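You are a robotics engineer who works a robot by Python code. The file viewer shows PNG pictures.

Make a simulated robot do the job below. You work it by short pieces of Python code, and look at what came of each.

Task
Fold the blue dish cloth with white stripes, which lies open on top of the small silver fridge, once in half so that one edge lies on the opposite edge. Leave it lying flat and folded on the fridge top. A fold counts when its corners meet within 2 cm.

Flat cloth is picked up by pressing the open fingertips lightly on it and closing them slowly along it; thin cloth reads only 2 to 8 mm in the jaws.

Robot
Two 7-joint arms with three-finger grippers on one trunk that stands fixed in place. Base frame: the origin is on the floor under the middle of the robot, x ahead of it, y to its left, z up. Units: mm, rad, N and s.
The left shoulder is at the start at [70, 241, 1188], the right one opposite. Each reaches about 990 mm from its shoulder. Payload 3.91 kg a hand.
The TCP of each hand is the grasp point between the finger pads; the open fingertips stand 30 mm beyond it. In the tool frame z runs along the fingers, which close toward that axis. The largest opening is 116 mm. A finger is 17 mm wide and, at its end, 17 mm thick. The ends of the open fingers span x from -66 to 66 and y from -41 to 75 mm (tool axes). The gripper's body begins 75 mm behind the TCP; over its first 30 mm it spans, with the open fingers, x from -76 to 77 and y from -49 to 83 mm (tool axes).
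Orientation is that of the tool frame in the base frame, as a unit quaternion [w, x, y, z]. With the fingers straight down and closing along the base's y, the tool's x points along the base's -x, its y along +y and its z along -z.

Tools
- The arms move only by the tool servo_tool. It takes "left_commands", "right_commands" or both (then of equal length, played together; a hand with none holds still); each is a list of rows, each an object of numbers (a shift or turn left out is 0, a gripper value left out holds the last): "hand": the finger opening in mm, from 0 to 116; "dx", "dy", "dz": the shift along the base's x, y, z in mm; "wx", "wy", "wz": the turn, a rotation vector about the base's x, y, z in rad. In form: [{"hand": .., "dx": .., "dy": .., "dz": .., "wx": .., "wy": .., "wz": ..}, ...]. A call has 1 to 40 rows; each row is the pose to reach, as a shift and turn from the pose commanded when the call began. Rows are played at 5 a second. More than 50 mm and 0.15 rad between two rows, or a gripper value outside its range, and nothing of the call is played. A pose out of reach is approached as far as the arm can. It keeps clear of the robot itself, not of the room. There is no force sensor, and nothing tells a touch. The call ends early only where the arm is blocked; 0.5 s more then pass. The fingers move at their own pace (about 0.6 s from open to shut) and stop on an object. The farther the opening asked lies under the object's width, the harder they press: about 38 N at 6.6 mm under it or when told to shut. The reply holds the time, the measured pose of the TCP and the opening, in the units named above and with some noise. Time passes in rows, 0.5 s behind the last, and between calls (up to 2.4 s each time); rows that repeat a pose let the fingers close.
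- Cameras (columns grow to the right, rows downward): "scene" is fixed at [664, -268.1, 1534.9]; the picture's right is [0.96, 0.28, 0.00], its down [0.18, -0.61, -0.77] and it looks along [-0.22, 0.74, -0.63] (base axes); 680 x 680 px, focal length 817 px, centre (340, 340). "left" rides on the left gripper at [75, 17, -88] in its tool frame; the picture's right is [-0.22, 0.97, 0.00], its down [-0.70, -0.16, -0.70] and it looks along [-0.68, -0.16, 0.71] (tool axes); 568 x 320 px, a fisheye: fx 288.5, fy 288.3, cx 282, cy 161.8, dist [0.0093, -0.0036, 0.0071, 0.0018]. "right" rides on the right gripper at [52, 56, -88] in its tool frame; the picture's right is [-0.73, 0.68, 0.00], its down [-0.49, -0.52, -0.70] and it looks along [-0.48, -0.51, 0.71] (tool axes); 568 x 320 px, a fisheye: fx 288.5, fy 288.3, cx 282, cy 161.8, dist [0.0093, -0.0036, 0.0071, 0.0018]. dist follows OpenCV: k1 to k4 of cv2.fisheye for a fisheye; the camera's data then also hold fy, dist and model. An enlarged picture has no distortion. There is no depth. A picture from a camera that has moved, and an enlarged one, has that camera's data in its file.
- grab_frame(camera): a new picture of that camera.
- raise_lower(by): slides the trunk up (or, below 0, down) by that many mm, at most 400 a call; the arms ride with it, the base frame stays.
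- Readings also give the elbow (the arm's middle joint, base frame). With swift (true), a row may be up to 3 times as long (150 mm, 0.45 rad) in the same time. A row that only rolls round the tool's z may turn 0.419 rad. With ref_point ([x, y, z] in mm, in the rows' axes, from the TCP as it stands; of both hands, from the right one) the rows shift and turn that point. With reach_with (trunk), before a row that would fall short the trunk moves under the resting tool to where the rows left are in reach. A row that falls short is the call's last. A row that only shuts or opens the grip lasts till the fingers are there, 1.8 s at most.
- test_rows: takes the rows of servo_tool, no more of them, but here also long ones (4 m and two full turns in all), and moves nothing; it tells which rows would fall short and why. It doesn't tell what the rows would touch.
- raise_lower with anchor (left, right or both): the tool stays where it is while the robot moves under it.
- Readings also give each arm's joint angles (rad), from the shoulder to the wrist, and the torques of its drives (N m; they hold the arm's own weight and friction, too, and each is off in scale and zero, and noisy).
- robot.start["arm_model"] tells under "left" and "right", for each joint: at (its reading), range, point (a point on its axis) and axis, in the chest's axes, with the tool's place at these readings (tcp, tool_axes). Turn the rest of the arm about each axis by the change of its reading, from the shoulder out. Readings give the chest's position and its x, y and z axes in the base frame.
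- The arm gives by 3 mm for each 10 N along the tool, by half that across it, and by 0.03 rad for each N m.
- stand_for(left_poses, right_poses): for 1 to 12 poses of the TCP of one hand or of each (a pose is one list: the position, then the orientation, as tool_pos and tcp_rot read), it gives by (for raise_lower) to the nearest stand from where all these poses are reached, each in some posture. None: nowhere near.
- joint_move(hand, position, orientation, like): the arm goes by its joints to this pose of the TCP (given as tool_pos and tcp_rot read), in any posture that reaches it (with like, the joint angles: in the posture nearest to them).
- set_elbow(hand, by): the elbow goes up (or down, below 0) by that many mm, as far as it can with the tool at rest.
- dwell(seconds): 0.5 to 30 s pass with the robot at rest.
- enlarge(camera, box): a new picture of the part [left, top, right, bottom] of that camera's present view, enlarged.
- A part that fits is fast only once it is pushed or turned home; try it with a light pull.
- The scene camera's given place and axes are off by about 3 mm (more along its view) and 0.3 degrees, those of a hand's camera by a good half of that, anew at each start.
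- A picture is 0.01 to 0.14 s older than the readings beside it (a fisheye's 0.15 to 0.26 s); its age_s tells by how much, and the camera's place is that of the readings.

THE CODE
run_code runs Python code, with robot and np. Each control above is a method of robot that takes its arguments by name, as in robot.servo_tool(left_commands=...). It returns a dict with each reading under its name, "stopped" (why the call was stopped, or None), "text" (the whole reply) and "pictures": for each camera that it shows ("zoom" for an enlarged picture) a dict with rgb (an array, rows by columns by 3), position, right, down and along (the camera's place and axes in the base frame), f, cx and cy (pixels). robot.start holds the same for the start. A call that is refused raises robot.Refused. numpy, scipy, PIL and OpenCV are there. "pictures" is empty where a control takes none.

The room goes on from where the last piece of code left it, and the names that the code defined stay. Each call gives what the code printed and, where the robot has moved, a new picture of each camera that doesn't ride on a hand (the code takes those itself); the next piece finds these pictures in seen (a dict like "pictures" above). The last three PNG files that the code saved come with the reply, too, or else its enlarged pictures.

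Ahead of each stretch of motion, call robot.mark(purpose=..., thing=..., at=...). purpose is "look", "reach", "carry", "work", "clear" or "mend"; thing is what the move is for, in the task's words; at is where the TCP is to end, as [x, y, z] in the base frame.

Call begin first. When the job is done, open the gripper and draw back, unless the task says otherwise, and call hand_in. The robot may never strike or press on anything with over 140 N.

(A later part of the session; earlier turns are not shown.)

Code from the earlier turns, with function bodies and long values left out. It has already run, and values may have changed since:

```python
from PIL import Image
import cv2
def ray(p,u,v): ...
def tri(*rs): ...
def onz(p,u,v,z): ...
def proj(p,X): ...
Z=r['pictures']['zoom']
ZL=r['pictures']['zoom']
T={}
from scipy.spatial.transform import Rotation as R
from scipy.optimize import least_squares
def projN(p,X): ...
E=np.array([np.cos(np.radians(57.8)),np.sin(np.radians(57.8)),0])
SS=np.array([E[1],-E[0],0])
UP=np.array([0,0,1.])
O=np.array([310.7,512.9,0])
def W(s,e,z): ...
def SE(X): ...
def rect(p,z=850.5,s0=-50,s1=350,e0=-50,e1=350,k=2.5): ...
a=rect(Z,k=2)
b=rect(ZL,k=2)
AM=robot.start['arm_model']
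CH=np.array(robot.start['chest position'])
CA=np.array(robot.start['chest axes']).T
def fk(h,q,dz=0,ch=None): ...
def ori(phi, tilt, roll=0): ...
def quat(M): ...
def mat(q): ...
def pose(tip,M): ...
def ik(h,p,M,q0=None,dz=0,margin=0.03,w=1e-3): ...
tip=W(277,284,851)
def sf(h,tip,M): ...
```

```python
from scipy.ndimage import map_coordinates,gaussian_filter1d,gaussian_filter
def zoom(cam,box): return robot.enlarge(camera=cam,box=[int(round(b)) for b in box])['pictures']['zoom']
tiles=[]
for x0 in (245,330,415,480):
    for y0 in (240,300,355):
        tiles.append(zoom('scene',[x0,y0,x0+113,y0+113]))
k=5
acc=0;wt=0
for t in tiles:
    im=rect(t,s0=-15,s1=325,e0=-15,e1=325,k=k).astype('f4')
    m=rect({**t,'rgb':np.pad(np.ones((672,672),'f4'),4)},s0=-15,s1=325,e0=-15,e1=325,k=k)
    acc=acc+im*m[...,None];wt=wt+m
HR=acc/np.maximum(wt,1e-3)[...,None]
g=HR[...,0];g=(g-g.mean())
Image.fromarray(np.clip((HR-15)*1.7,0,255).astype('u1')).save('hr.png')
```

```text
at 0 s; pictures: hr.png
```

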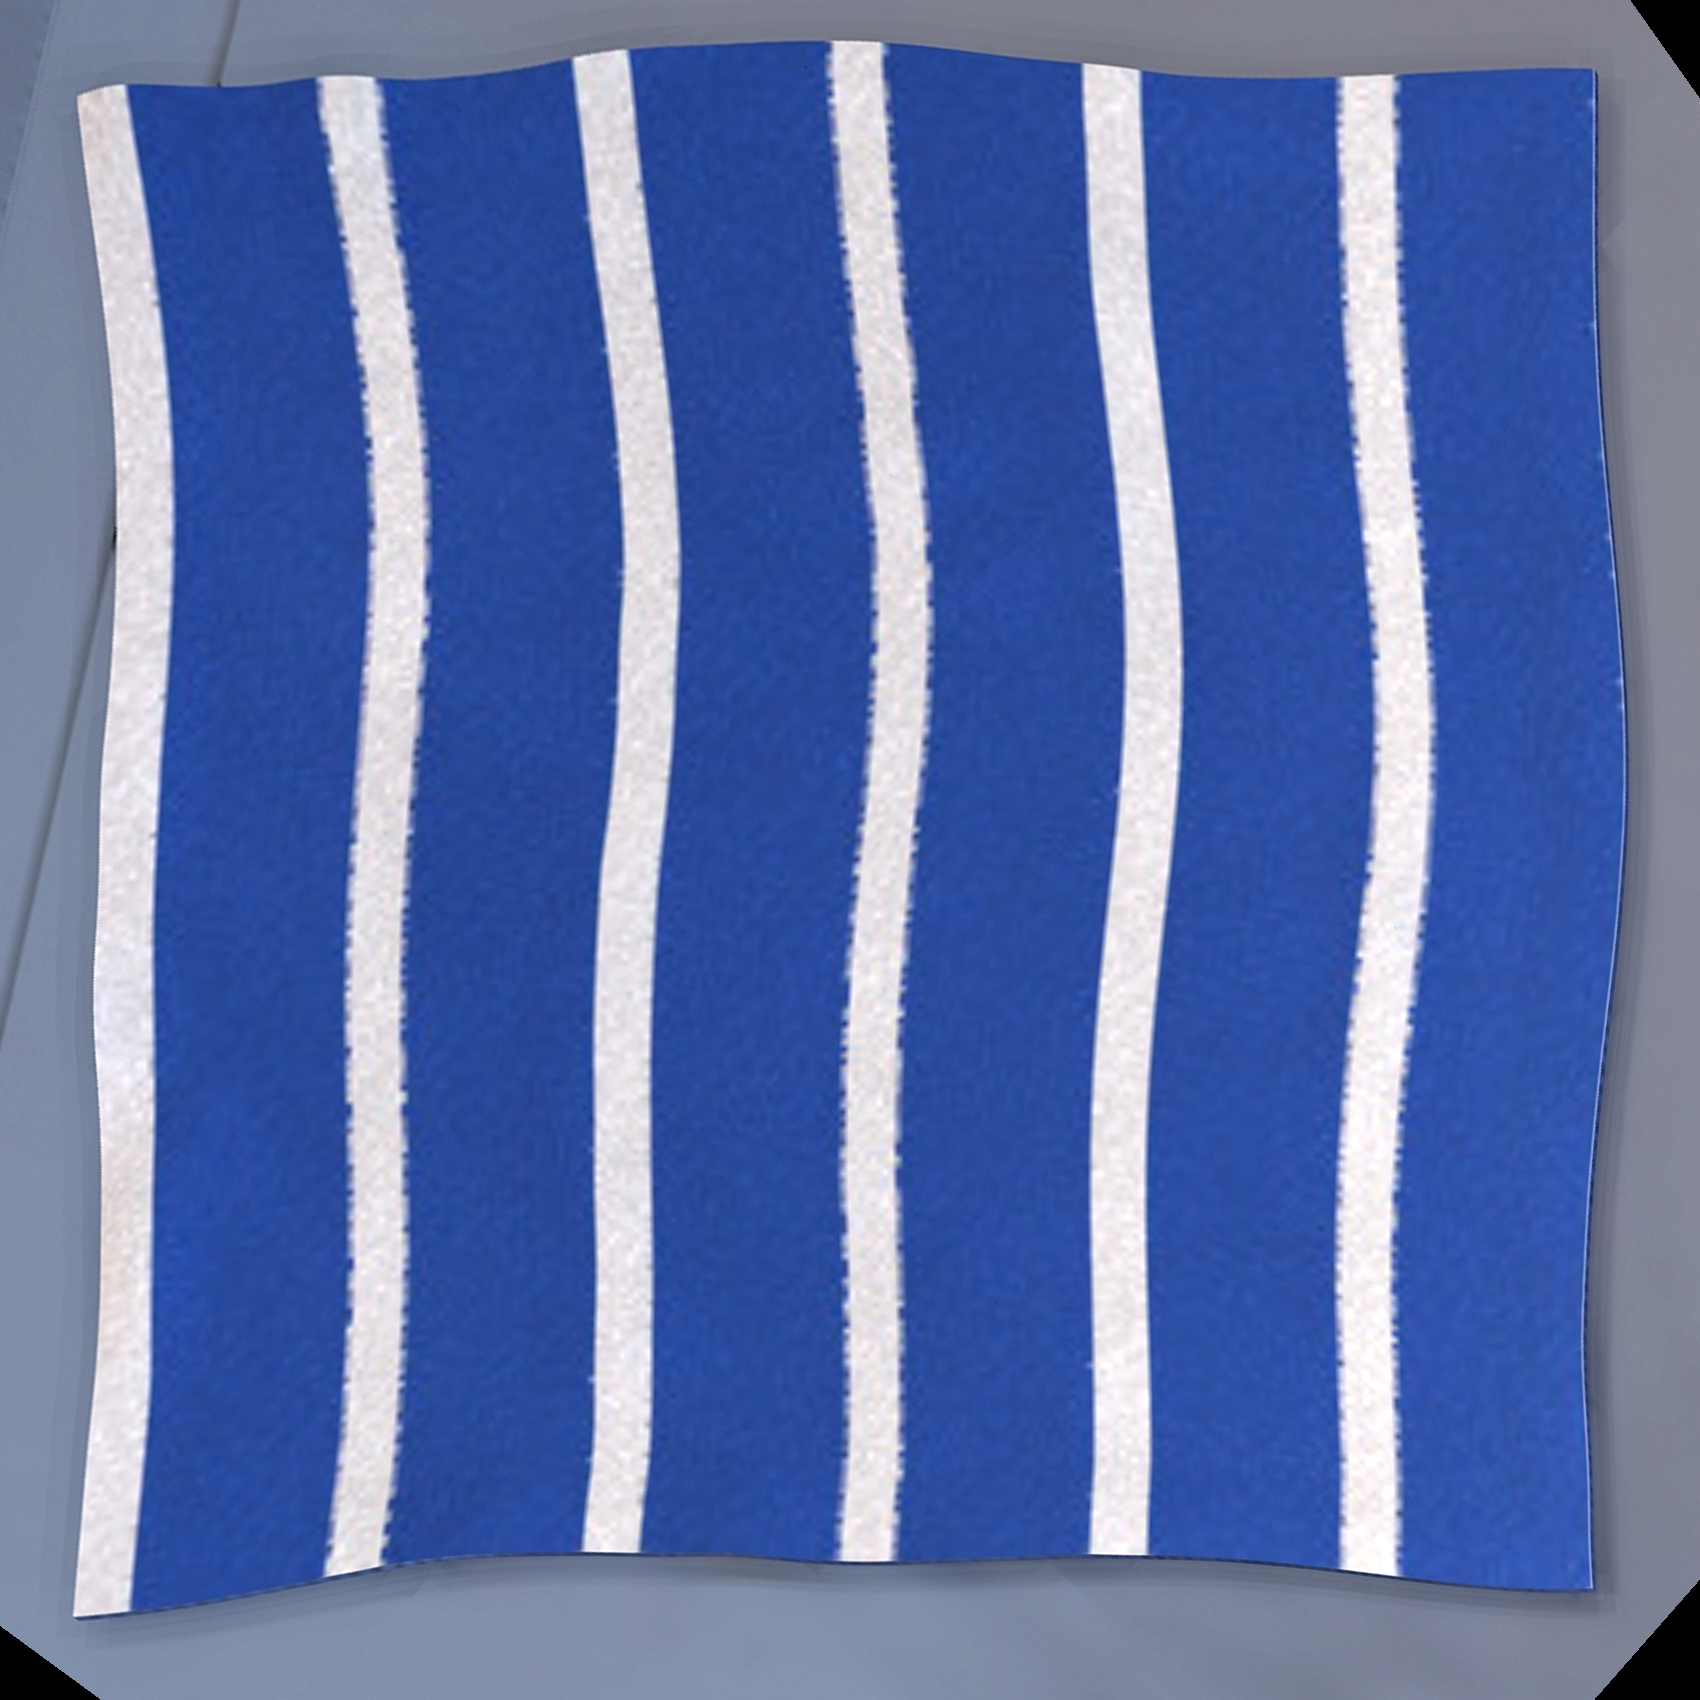

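```python
tipA=W(24,46,862)
for dz in (0,-100,-200):
    for ph in (80,90,100,110):
        out=[]
        for t in (50,55,60,65,70):
            M=ori(ph,t);q,e=ik('right',tipA-30*M[:,2],M,q0=[1.3,-.3,1.4,1.,0,1,0],dz=dz,margin=0.05,w=1e-4);out.append(round(e))
        print(dz,ph,out,q.round(2),fk('right',q,dz)[2][3].round())
cur={'left':(np.array(robot.start['left_tool_pos']),mat(robot.start['left_tcp_rot'])),'right':(np.array(robot.start['right_tool_pos']),mat(robot.start['right_tcp_rot']))}
def row(base,p,M,g=None):
    d=np.array(p)-base[0];w=R.from_matrix(M@base[1].T).as_rotvec()
    r=dict(dx=float(d[0]),dy=float(d[1]),dz=float(d[2]),wx=float(w[0]),wy=float(w[1]),wz=float(w[2]))
    if g is not None:r['hand']=float(g)
    return r
for up in (0,100):
  M=ori(73,0);print(robot.test_rows(left_commands=[row(cur['left'],W(263,270,881+up+60),M),row(cur['left'],W(263,270,881+up),M)])['text'])
  M=ori(103,40);print(robot.test_rows(right_commands=[row(cur['right'],W(274,34,851+up+60)-30*M[:,2],M),row(cur['right'],W(274,34,851+up)-30*M[:,2],M)])['text'])
```

```text
0 80 [32, 21, 11, 3, 0] [ 0.96 -0.35  1.43  1.31  0.07  0.49 -0.83] [343. -85. 991.]
0 90 [29, 18, 9, 0, 0] [ 1.1  -0.35  1.36  1.24  0.58  0.23 -1.08] [ 366.  -83. 1030.]
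0 100 [32, 22, 13, 6, 1] [ 0.94 -0.35  1.57  1.12 -1.41 -0.44  0.96] [341. -83. 990.]
0 110 [40, 32, 25, 19, 16] [ 0.98 -0.35  1.57  1.06 -1.   -0.58  0.6 ] [ 349.  -83. 1001.]
-100 80 [36, 25, 16, 7, 0] [ 1.09 -0.35  1.55  1.45  0.22  0.67 -0.98] [368. -84. 932.]
-100 90 [30, 20, 10, 0, 0] [ 1.32 -0.34  1.42  1.38  0.63  0.35 -0.99] [396. -87. 999.]
-100 100 [31, 21, 11, 3, 0] [ 1.32 -0.35  1.43  1.27  1.67  0.29 -2.04] [ 396.  -85. 1002.]
-100 110 [38, 29, 21, 14, 8] [ 1.2  -0.35  1.57  1.17 -0.96 -0.57  0.8 ] [383. -83. 967.]
-200 80 [37, 28, 19, 11, 4] [ 1.41 -0.35  1.57  1.53  0.39  0.7  -0.83] [402. -83. 933.]
-200 90 [31, 21, 11, 2, 0] [ 1.62 -0.34  1.44  1.45  0.79  0.35 -0.85] [ 407.  -85. 1000.]
-200 100 [31, 21, 11, 3, 0] [ 1.61 -0.35  1.44  1.34  1.86  0.26 -1.93] [407. -85. 999.]
-200 110 [38, 28, 20, 12, 6] [ 1.46 -0.35  1.57  1.22 -0.8  -0.55  0.9 ] [404. -83. 951.]
every row is in reach
every row is in reach
every row is in reach
every row is in reach
at 0 s; pictures: scene
```

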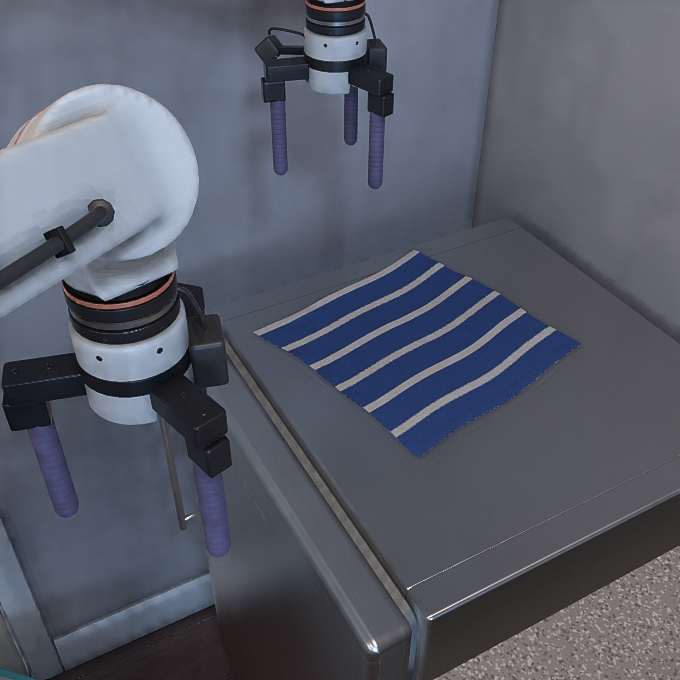

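```python
from scipy.spatial.transform import Slerp
r=robot.grab_frame(camera='left');print([k for k in r])
def rad(g): return g/2+8.5
def tcp_from_mid(mid,M0,g):
    # mid: point midway between the centres of the two pinching fingertip balls; M0: roll-0 frame
    return mid-21.5*M0[:,2]+0.5*rad(g)*M0[:,1]
RZ=lambda d:R.from_rotvec([0,0,np.radians(d)]).as_matrix()
M0={'left':ori(13,8),'right':ori(103,38)}
ROLL={'left':-120,'right':120}
for h in M0:
    M=M0[h]@RZ(ROLL[h]);print(h,M.round(2),R.from_matrix(M@cur[h][1].T).magnitude())
mid0={'left':W(302.9-28,309.9-28,859),'right':W(302.9-28,5.7+28,859)}
def slerp(A,B,t): return R.from_rotvec(t*R.from_matrix(B@A.T).as_rotvec()).as_matrix()@A
def fold_pose(h,t,dS=50,rr=-120,yaw=60):
    s=np.interp(t,[0,.25,.6,1],[262,262,170,28+dS]);z=np.interp(t,[0,.25,.6,1],[859,950,975,872])
    if h=='right':
        Mo=ori(103-13*t,38+17*t);M=Mo@RZ(120+rr*t);mid=W(s,50,z)
    else:
        Mo=R.from_rotvec(np.radians(27*t)*np.array([np.sin(np.radians(190)),-np.cos(np.radians(190)),0])*-1).as_matrix()@RZ(yaw*t)@M0[h];M=Mo@RZ(ROLL[h]);mid=W(s,264,z)
    return mid-21.5*M[:,2],M
for dS,rr in ((50,-120),(30,-120),(50,-200),(0,-120)):
    rows={}
    for h in M0:
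        M=M0[h]@RZ(ROLL[h]);p=tcp_from_mid(mid0[h],M0[h],50)
        L_=[(cur[h][0]+(p+[0,0,45]-cur[h][0])*t,slerp(cur[h][1],M,t)) for t in (.25,.5,.75,1)]+[(p,M)]+[fold_pose(h,t,dS,rr) for t in np.linspace(0,1,13)]
        rows[h]=[row(cur[h],*x) for x in L_]
        if dS==50 and rr==-120:
            q=None
            for x in L_:
                q,e=ik(h,*x,q0=q,w=3e-3);pts=fk(h,q)[2];print(h,q.round(2),round(e,1),pts[3].round(),pts[5].round())
    print(dS,rr,robot.test_rows(left_commands=rows['left'],right_commands=rows['right'])['text'])
```

```text
['stopped', 'text', 'taken', 'pictures']
left [[-0.72 -0.68  0.14]
 [-0.68  0.73  0.03]
 [-0.12 -0.07 -0.99]] 0.7646759688372365
right [[ 0.33  0.93 -0.14]
 [ 0.78 -0.19  0.6 ]
 [ 0.53 -0.31 -0.79]] 1.9462614413384243
left [ 2.6   0.16 -0.79  1.74  0.67 -1.08 -0.52] 0.0 [ 275.  323. 1487.] [ 471.  592. 1281.]
left [ 2.41  0.2  -0.72  1.54  0.76 -1.06 -0.3 ] 0.0 [ 326.  337. 1440.] [ 539.  596. 1238.]
left [ 2.21  0.24 -0.66  1.29  0.84 -1.08 -0.05] 0.0 [ 370.  349. 1379.] [ 607.  599. 1194.]
left [ 1.97  0.29 -0.61  0.95  0.91 -1.16  0.27] 0.0 [ 402.  365. 1300.] [ 676.  601. 1150.]
left [ 1.89  0.31 -0.58  0.92  0.92 -1.1   0.24] 0.0 [ 408.  370. 1272.] [ 676.  601. 1105.]
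left [ 1.99  0.26 -0.59  1.15  0.91 -0.97  0.11] 0.0 [ 403.  355. 1308.] [ 640.  589. 1103.]
left [ 2.06  0.23 -0.62  1.22  0.93 -0.95  0.16] 0.0 [ 396.  345. 1333.] [ 631.  584. 1132.]
left [ 2.12  0.2  -0.65  1.28  0.95 -0.93  0.22] 0.0 [ 388.  335. 1356.] [ 623.  580. 1160.]
left [ 2.18  0.17 -0.68  1.33  0.97 -0.92  0.28] 0.0 [ 380.  325. 1376.] [ 615.  576. 1189.]
left [ 2.23  0.17 -0.7   1.41  0.99 -0.85  0.26] 0.0 [ 370.  326. 1391.] [ 589.  583. 1192.]
left [ 2.28  0.18 -0.71  1.48  1.02 -0.79  0.24] 0.0 [ 359.  330. 1404.] [ 563.  591. 1195.]
left [ 2.33  0.2  -0.73  1.55  1.05 -0.73  0.23] 0.0 [ 347.  336. 1417.] [ 537.  599. 1198.]
left [ 2.38  0.22 -0.75  1.61  1.08 -0.68  0.21] 0.0 [ 334.  343. 1429.] [ 512.  607. 1201.]
left [ 2.4   0.27 -0.74  1.66  1.12 -0.6   0.15] 0.0 [ 325.  360. 1432.] [ 488.  614. 1182.]
left [ 2.42  0.34 -0.72  1.7   1.17 -0.49  0.07] 0.0 [ 313.  386. 1430.] [ 466.  621. 1157.]
left [ 2.46  0.44 -0.69  1.74  1.22 -0.39 -0.04] 0.0 [ 295.  417. 1427.] [ 444.  628. 1133.]
left [ 2.52  0.57 -0.66  1.76  1.27 -0.27 -0.17] 0.0 [ 267.  457. 1419.] [ 422.  635. 1108.]
left [ 2.63  0.74 -0.63  1.77  1.26 -0.11 -0.32] 0.0 [ 220.  506. 1402.] [ 400.  643. 1082.]
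right [ 1.97  0.13  1.37  1.63  1.67  1.58 -1.76] 0.0 [ 414. -255. 1328.] [ 498.  124. 1280.]
right [ 1.8  -0.02  1.39  1.36  1.73  1.46 -1.39] 0.0 [ 431. -201. 1267.] [ 549.  169. 1226.]
right [ 1.64 -0.17  1.41  1.1   1.77  1.29 -1.  ] 0.0 [ 429. -147. 1209.] [ 581.  211. 1168.]
right [ 1.5  -0.36  1.43  0.78  1.79  1.1  -0.62] 0.0 [ 403.  -78. 1159.] [ 593.  260. 1109.]
right [ 1.33 -0.37  1.57  0.74  1.53  1.14 -0.64] 1.4 [ 394.  -76. 1111.] [ 591.  258. 1063.]
right [ 1.31 -0.37  1.57  0.74  1.52  1.1  -0.62] 7.5 [ 392.  -76. 1104.] [ 587.  259. 1052.]
right [ 1.36 -0.37  1.57  0.75  1.57  1.12 -0.78] 1.3 [ 396.  -76. 1120.] [ 590.  261. 1079.]
right [ 1.4  -0.34  1.59  0.81  1.57  1.12 -0.9 ] 0.0 [ 403.  -85. 1132.] [ 589.  257. 1106.]
right [ 1.43 -0.31  1.62  0.87  1.57  1.11 -1.01] 0.0 [ 409.  -96. 1144.] [ 587.  252. 1132.]
right [ 1.43 -0.3   1.62  0.94  1.54  1.06 -1.08] 0.0 [ 411. -100. 1142.] [ 566.  259. 1134.]
right [ 1.43 -0.3   1.61  1.01  1.52  1.   -1.16] 0.0 [ 411. -102. 1142.] [ 545.  266. 1136.]
right [ 1.43 -0.3   1.61  1.07  1.49  0.95 -1.23] 0.0 [ 411. -102. 1142.] [ 524.  273. 1138.]
right [ 1.44 -0.3   1.6   1.12  1.46  0.9  -1.29] 0.0 [ 411. -100. 1143.] [ 502.  280. 1139.]
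right [ 1.41 -0.31  1.56  1.15  1.41  0.82 -1.37] 0.0 [ 408.  -97. 1133.] [ 482.  286. 1119.]
right [ 1.38 -0.32  1.52  1.17  1.37  0.74 -1.45] 0.0 [ 404.  -93. 1121.] [ 463.  292. 1092.]
right [ 1.35 -0.34  1.47  1.18  1.32  0.65 -1.52] 0.0 [ 399.  -87. 1111.] [ 443.  299. 1066.]
right [ 1.32 -0.36  1.42  1.18  1.25  0.57 -1.57] 0.0 [ 393.  -80. 1102.] [ 423.  305. 1040.]
right [ 1.17 -0.37  1.48  1.18  1.04  0.61 -1.71] 0.0 [ 376.  -76. 1058.] [ 403.  312. 1013.]
50 -120 every row is in reach
30 -120 right hand would fall short: row 18 (row 18: the arm would meet the robot's body; short by 6.0 mm and 0.035 rad; the last pose is in reach with the trunk moved by -50.0 mm; with reach_with the robot looks for a place from which the rows are in reach)
50 -200 every row is in reach
0 -120 right hand would fall short: row 17, 18 (row 17: the arm would meet the robot's body; short by 5.0 mm and 0.017 rad; no clear posture reaches the last pose from here; with reach_with the robot looks for a place from which the rows are in reach)
at 0 s; pictures: scene
```

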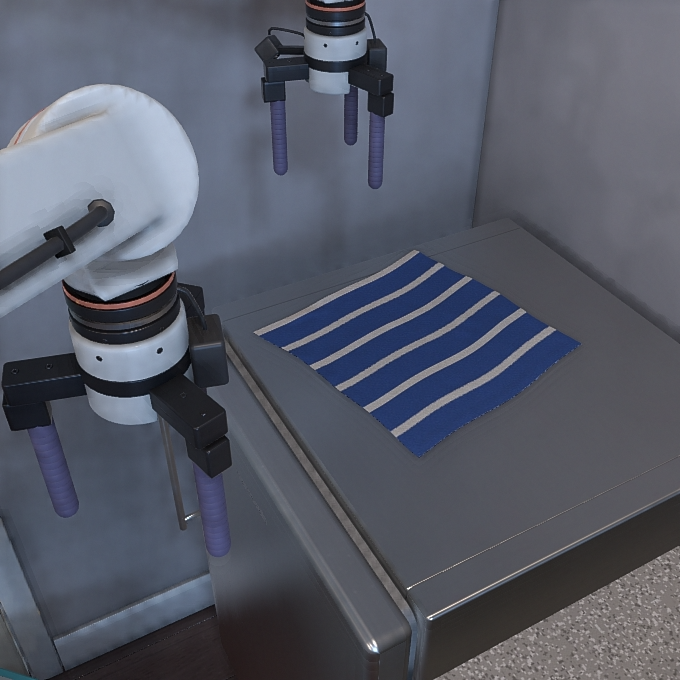

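```python
import re
def margin(seq,up):
    L_=[(p+[0,0,up],M) for p,M in seq];p,M=L_[-1];n=len(L_)
    L_+=[(p+[0,4*i,0],M) for i in range(1,16)]
    t=robot.test_rows(right_commands=[row(cur['right'],*x) for x in L_])['text']
    m=re.search(r'row (\d+)',t)
    return 60 if not m else (int(m.group(1))-n-1)*4
h='right'
for up in (0,100):
  for ph in (95,103):
    out=[]
    for t0 in (35,40,45,50):
        Mo=ori(ph,t0);M=Mo@RZ(120);p=tcp_from_mid(mid0[h],Mo,50)
        seq=[(cur[h][0]+(p+[0,0,45]-cur[h][0])*t,slerp(cur[h][1],M,t)) for t in (.25,.5,.75,1)]+[(p,M)]
        out.append(margin(seq,up))
    print('D',up,ph,out)
  for ph in (80,90,100):
    out=[]
    for t1 in (50,55,60,65):
        M1=ori(ph,t1);p1=W(28+40,50,872)-21.5*M1[:,2]
        s2=seq+[(p+(p1-p)*t+[0,0,100*np.sin(np.pi*t)],slerp(M,M1,t)) for t in (.25,.5,.75,1)]
        out.append(margin(s2,up))
    print('A',up,ph,out)
```

```text
D 0 95 [16, 28, 44, 56]
D 0 103 [4, 16, 28, 36]
A 0 80 [-4, 0, 8, 12]
A 0 90 [-4, 4, 12, 16]
A 0 100 [-4, -4, 4, 8]
D 100 95 [20, 36, 52, 60]
D 100 103 [8, 24, 36, 48]
A 100 80 [-4, 8, 20, 28]
A 100 90 [0, 12, 24, 32]
A 100 100 [-4, 8, 20, 28]
at 0 s; pictures: scene
```

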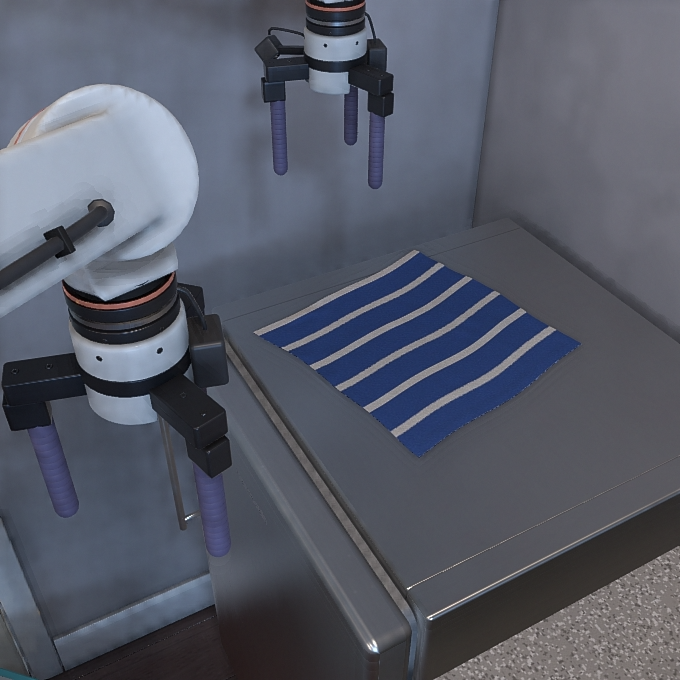

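```python
robot.mark(purpose='reach',thing='blue dish cloth with white stripes',at=[float(v) for v in W(285,292,880).round()])
r=robot.raise_lower(by=-100);print(r['text'])
last=r
ZL_b=zoom('left',[120,0,520,260]);print({k:v for k,v in ZL_b.items() if k!='rgb'})
ZS_b=zoom('scene',[240,190,600,550])
Image.fromarray(np.hstack([rect(ZS_b,k=2),rect(ZL_b,k=2)])).save('rect.png')
def save(p,name,k=2): Image.fromarray(p['rgb']).resize((int(p['rgb'].shape[1]*k),int(p['rgb'].shape[0]*k)),Image.LANCZOS).save(name)
save(ZL_b,'zl.png')
```

```text
time_s: 1.8
left_tool_pos: [403.1, 585.1, 1000.4]
left_tcp_rot: [-0.001, 0.001, 1.0, -0.002]
left_finger_gap: 116.0
left_joint angles: [2.793, 0.096, -0.88, 1.897, 0.562, -1.126, -0.709]
left_joint torques: [13.03, -11.93, -1.65, -9.87, -0.02, -0.01, -0.03]
left_elbow: [212.2, 300.9, 1423.6]
right_tool_pos: [430.6, 66.8, 1001.9]
right_tcp_rot: [-0.001, 0.0, 1.0, 0.0]
right_finger_gap: 115.9
right_joint angles: [2.154, 0.297, 1.375, 1.918, 1.595, 1.66, -2.126]
right_joint torques: [18.89, 2.54, 11.76, -6.97, -0.16, -0.26, 0.22]
right_elbow: [377.1, -317.9, 1282.9]
trunk travel left (down, up): [-625.0, 215.0]
chest position: [3.2, 1.1, 1088.7]
chest axes: [[1.0, 0.0, -0.003], [0.0, 1.0, -0.0011], [0.003, 0.0011, 1.0]]
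{'position': array([ 329. ,  602.8, 1089.1]), 'right': array([ 2.245e-01,  9.745e-01, -7.000e-04]), 'down': array([ 0.6965, -0.16  ,  0.6994]), 'along': array([ 0.6815, -0.1574, -0.7147]), 'f': 290.3, 'cx': 206.5, 'cy': 339.0, 'age_s': 0.192}
at 2 s; pictures: scene, rect.png, zl.png
```

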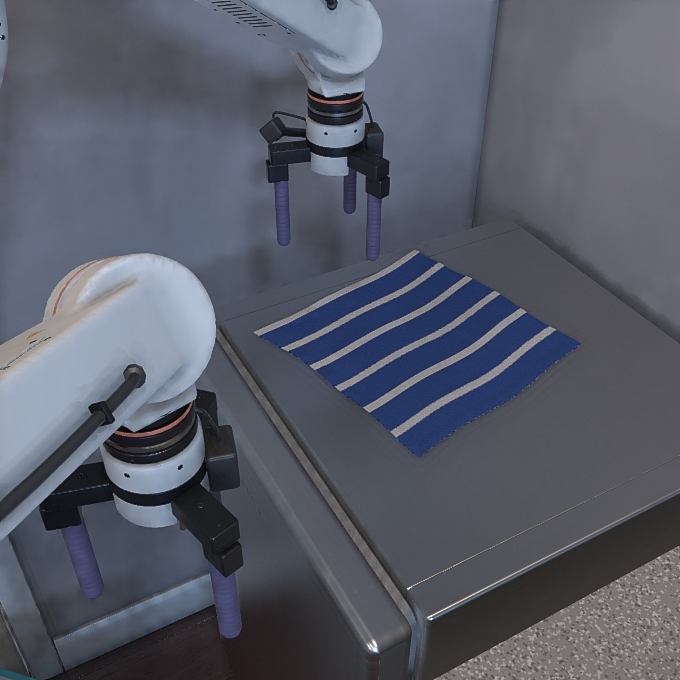

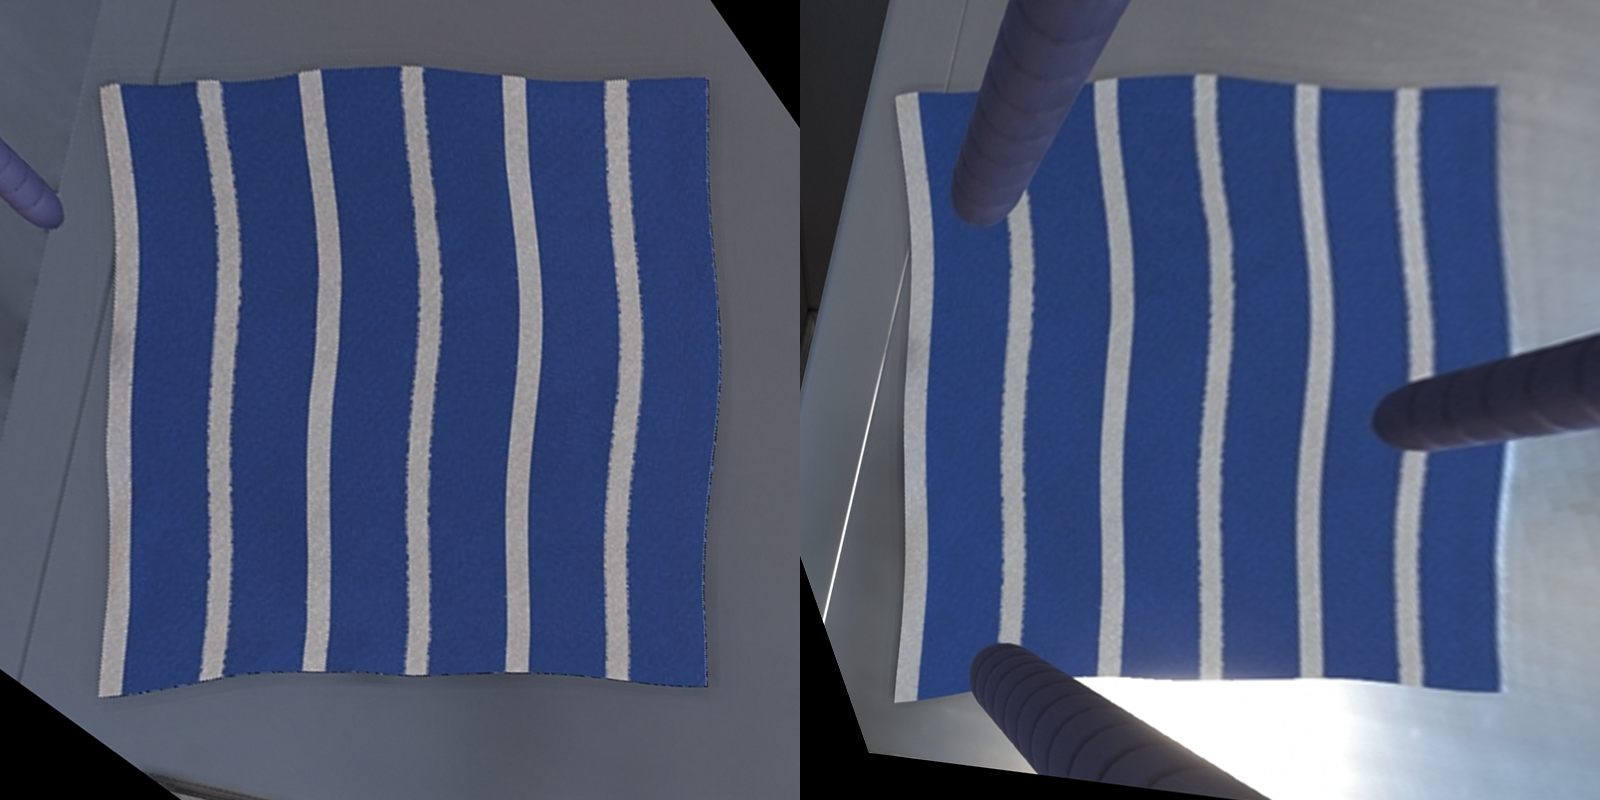

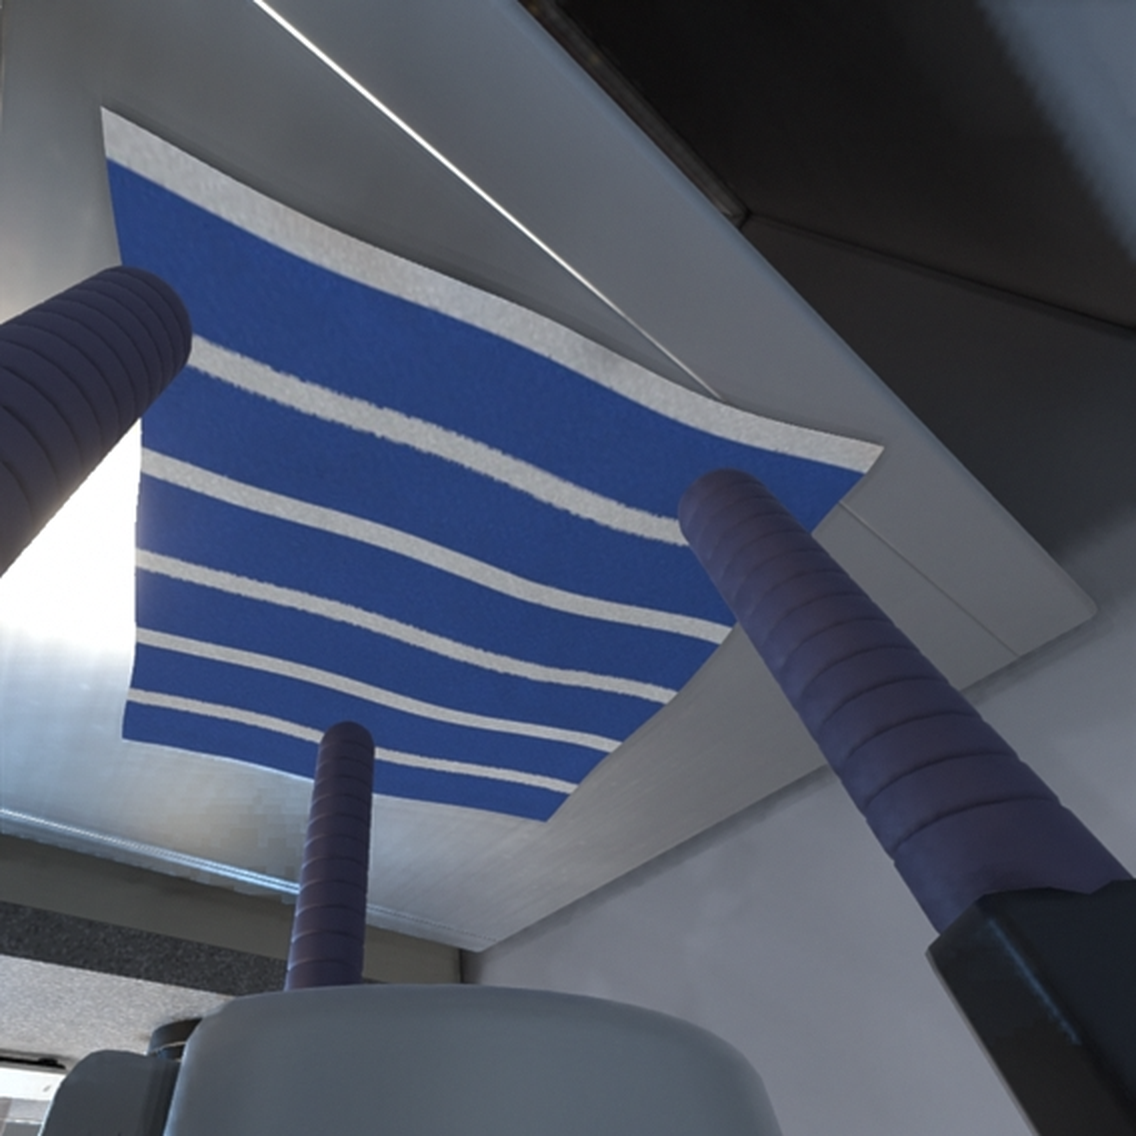

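```python
CMD={'left':(np.array([403.3,585.4,999.9]),ori(90,0)),'right':(np.array([430.3,67.2,1001.5]),ori(90,0))}
def mkrows(path):
    rows={h:[row(CMD[h],*x) for x in path[h]] for h in path}
    for h in path:
        pr=CMD[h];ms=[0,0]
        for x in path[h]:
            ms=[max(ms[0],np.linalg.norm(x[0]-pr[0])),max(ms[1],R.from_matrix(x[1]@pr[1].T).magnitude())];pr=x
        print(h,len(path[h]),'rows, max step',np.round(ms,3))
    return {h+'_commands':rows[h] for h in rows}
def play(path,test_only=False):
    global last
    kw=mkrows(path);t=robot.test_rows(**kw)['text'];print(t)
    if test_only or 'every row' not in t: return None
    r=robot.servo_tool(**kw);last=r;print(r['text'])
    for h in path:
        CMD[h]=(np.array(path[h][-1][0]),path[h][-1][1])
        print(h,'pos err',(np.array(r[h+'_tool_pos'])-CMD[h][0]).round(1),'rot err',R.from_matrix(mat(r[h+'_tcp_rot'])@CMD[h][1].T).as_rotvec().round(3))
    return r
def ease(t,a=.25):
    t=np.clip(t,0,1);v=1/(1-a)
    return np.where(t<a,v*t*t/(2*a),np.where(t>1-a,1-v*(1-t)**2/(2*a),v*(t-a/2)))
M0={'left':ori(13,8),'right':ori(101,42)}
G0=50
path={}
for h in M0:
    M=M0[h]@RZ(ROLL[h]);p=tcp_from_mid(mid0[h]+[0,0,30],M0[h],G0)
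    path[h]=[]
    for i in range(1,20):
        t=float(ease(i/19));q=CMD[h][0]+(p-CMD[h][0])*t;q[2]=CMD[h][0][2]+(p[2]-CMD[h][0][2])*t**2
        path[h].append((q,slerp(CMD[h][1],M,t),116+(G0-116)*min(1,(i/14))))
r=play(path)
```

```text
left 19 rows, max step [23.4    0.054]
right 19 rows, max step [26.366  0.14 ]
every row is in reach
time_s: 6.5
left_tool_pos: [706.3, 608.1, 913.0]
left_tcp_rot: [0.07, -0.365, 0.928, -0.011]
left_finger_gap: 50.6
left_joint angles: [2.124, 0.258, -0.658, 0.988, 0.897, -1.279, 0.328]
left_joint torques: [26.32, -7.86, -3.92, -10.13, -0.01, 0.01, 0.07]
left_elbow: [384.3, 357.6, 1253.7]
right_tool_pos: [561.6, 392.6, 915.4]
right_tcp_rot: [-0.327, 0.759, 0.544, 0.146]
right_finger_gap: 50.4
right_joint angles: [1.621, -0.272, 1.485, 0.941, 1.84, 1.075, -0.496]
right_joint torques: [25.31, 0.65, 12.28, -2.01, 0.42, -0.63, 0.19]
right_elbow: [416.6, -109.5, 1102.9]
left joints allow a turn about the tool's z of: [4.014, -2.618]
right joints allow a turn about the tool's z of: [3.665, -2.443]
trunk travel left (down, up): [-625.0, 215.0]
chest position: [4.9, 2.6, 1086.9]
chest axes: [[1.0, 0.0, -0.0048], [0.0, 1.0, -0.0025], [0.0048, 0.0025, 1.0]]
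left pos err [-0.5  0.1  0.4] rot err [-0.    -0.002 -0.001]
right pos err [-0.  -0.4 -0.8] rot err [-0.001  0.003  0.006]
at 7 s; pictures: scene
```

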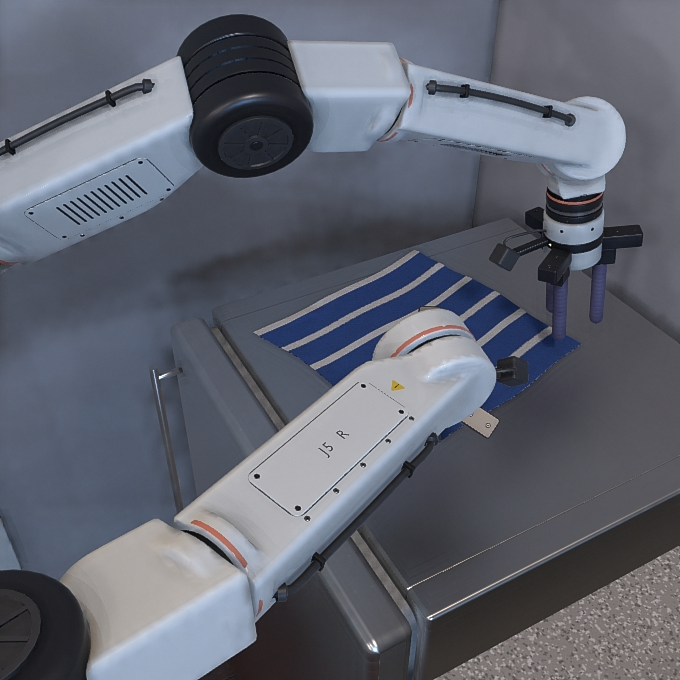

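```python
def avgcam(cam,n=6,box=None):
    ps=[(robot.grab_frame(camera=cam)['pictures'][cam] if box is None else zoom(cam,box)) for _ in range(n)]
    p=dict(ps[0]);p['rgb']=np.mean([x['rgb'] for x in ps],0).astype('u1')
    print(cam,'pos sd',np.std([x['position'] for x in ps],0).round(2))
    for k in('position','right','down','along'):p[k]=np.mean([x[k] for x in ps],0)
    return p
L1=avgcam('left');R1=avgcam('right')
def tips(p,M,g): return [p+21.5*M[:,2]+rad(g)*(np.cos(a)*M[:,0]+np.sin(a)*M[:,1]) for a in np.radians([90,210,330])]
def draw(p,pts,k=2,col=(255,0,0)):
    im=cv2.resize(p['rgb'],None,fx=k,fy=k,interpolation=cv2.INTER_CUBIC)
    for X in pts:
        u,v=proj(p,X);cv2.circle(im,(int(round((u+.5)*k)),int(round((v+.5)*k))),3,col,-1)
    return im
for h,p in(('left',L1),('right',R1)):
    Image.fromarray(draw(p,list(T.values())+tips(*CMD[h],50.5))).save(h+'.png')
ZS1=zoom('scene',[500,250,630,380]);Image.fromarray(draw(ZS1,list(T.values())+tips(*CMD['left'],50.5),k=1.5)).save('s.png')
```

```text
left pos sd [0. 0. 0.]
right pos sd [0. 0. 0.]
at 7 s; pictures: left.png, right.png, s.png
```

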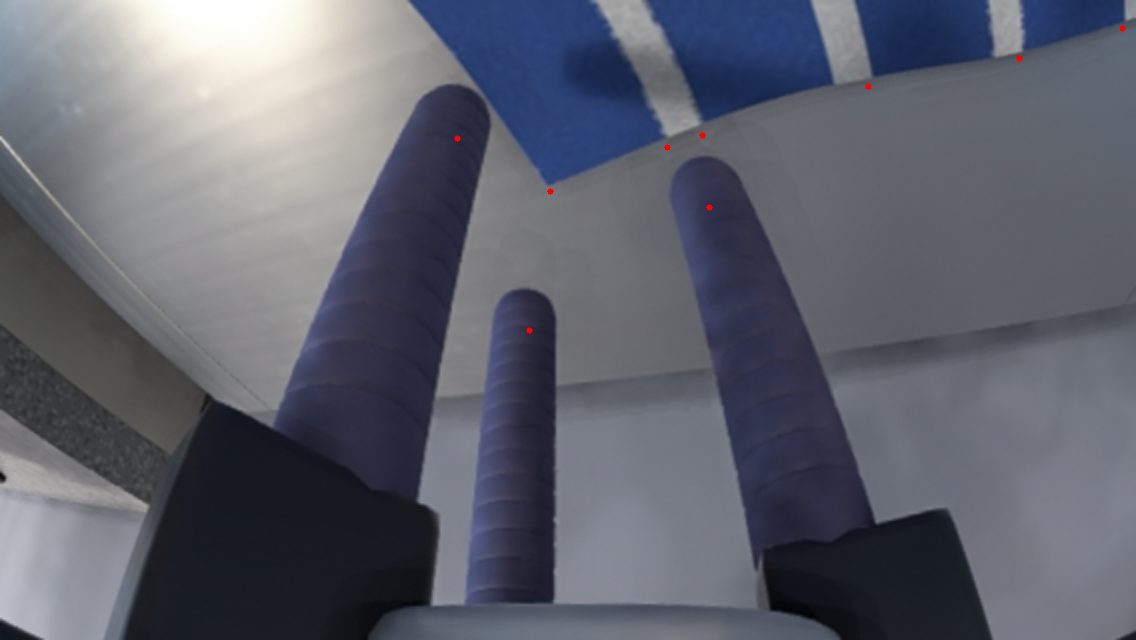

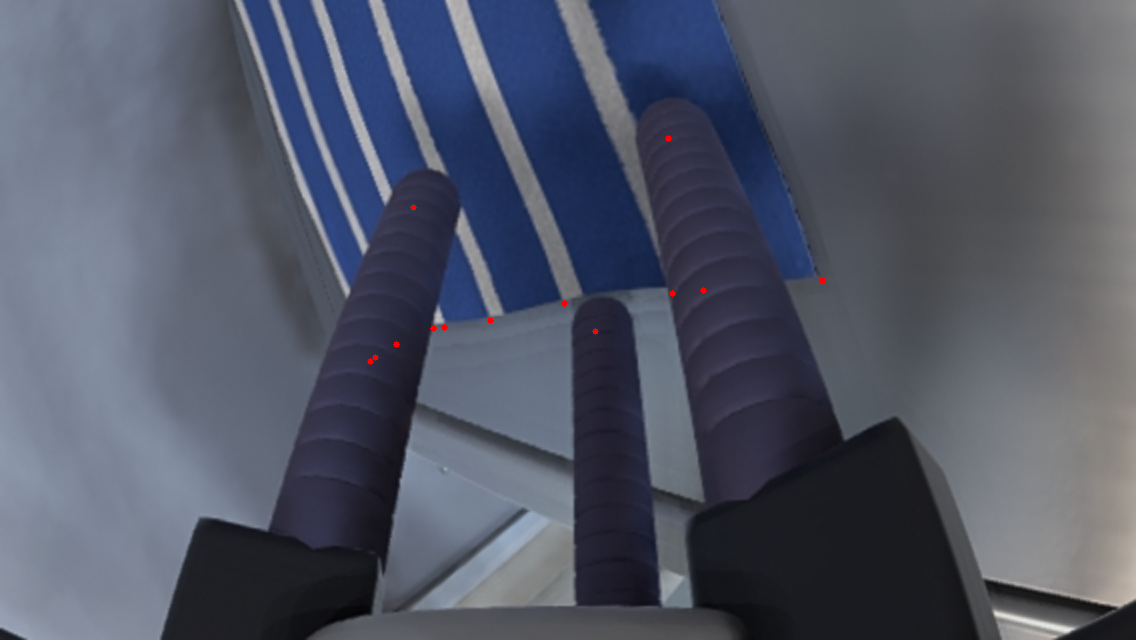

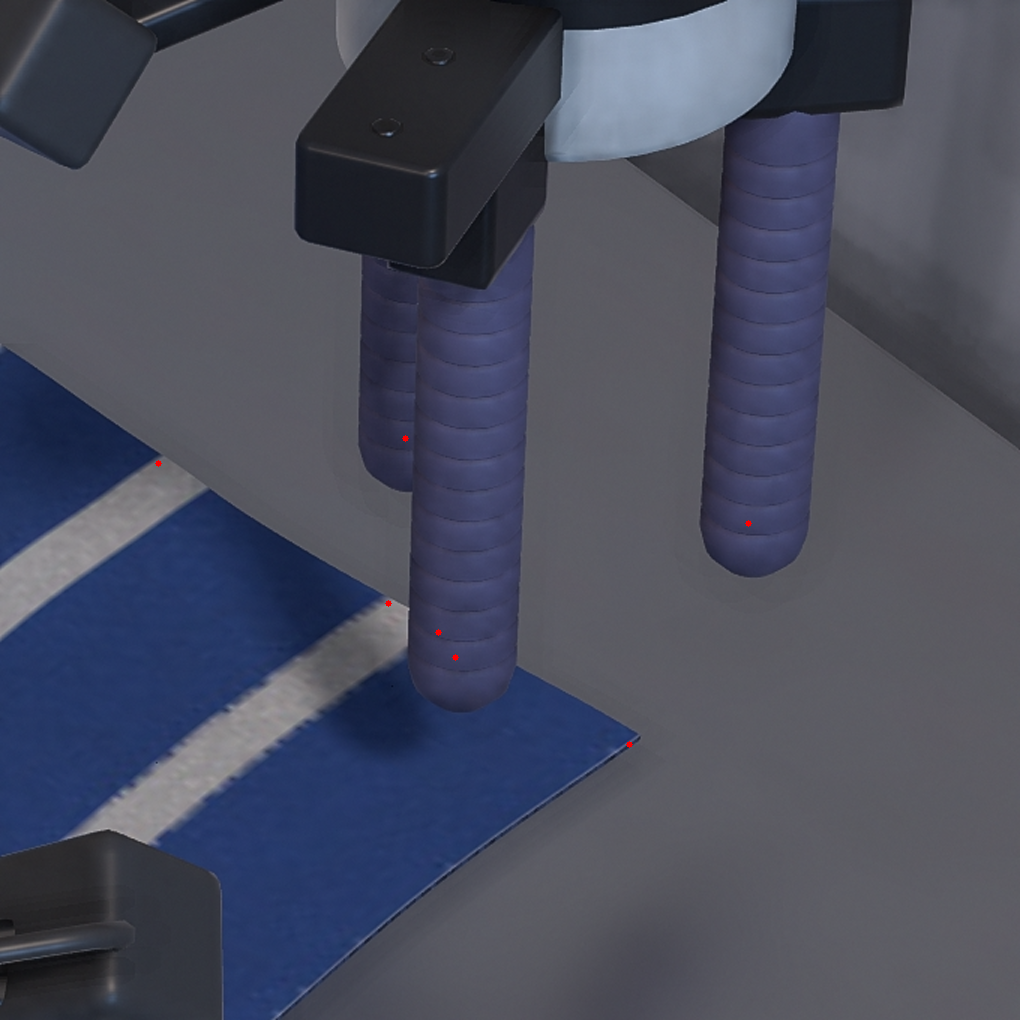

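```python
ZL1=zoom('left',[190,10,460,190]);ZR1=zoom('right',[170,20,430,200])
for n,p,h in(('zl.png',ZL1,'left'),('zr.png',ZR1,'right')):
    Image.fromarray(draw(p,[])).save(n)
    print({k:v for k,v in p.items() if k!='rgb'})
ZS2=zoom('scene',[240,230,440,430]);Image.fromarray(draw(ZS2,[],k=1.5)).save('s.png')
```

```text
{'position': array([628. , 566.3, 990.2]), 'right': array([-0.4973,  0.8666, -0.042 ]), 'down': array([0.5161, 0.3344, 0.7885]), 'along': array([ 0.6973,  0.3705, -0.6135]), 'f': 491.1, 'cx': 178.8, 'cy': 422.2, 'age_s': 0.203}
{'position': array([644.9, 362. , 991.4]), 'right': array([ 0.3615, -0.6664, -0.652 ]), 'down': array([-0.5668, -0.7124,  0.4139]), 'along': array([-0.7403,  0.2199, -0.6353]), 'f': 534.2, 'cx': 238.2, 'cy': 402.8, 'age_s': 0.194}
at 7 s; pictures: zl.png, zr.png, s.png
```

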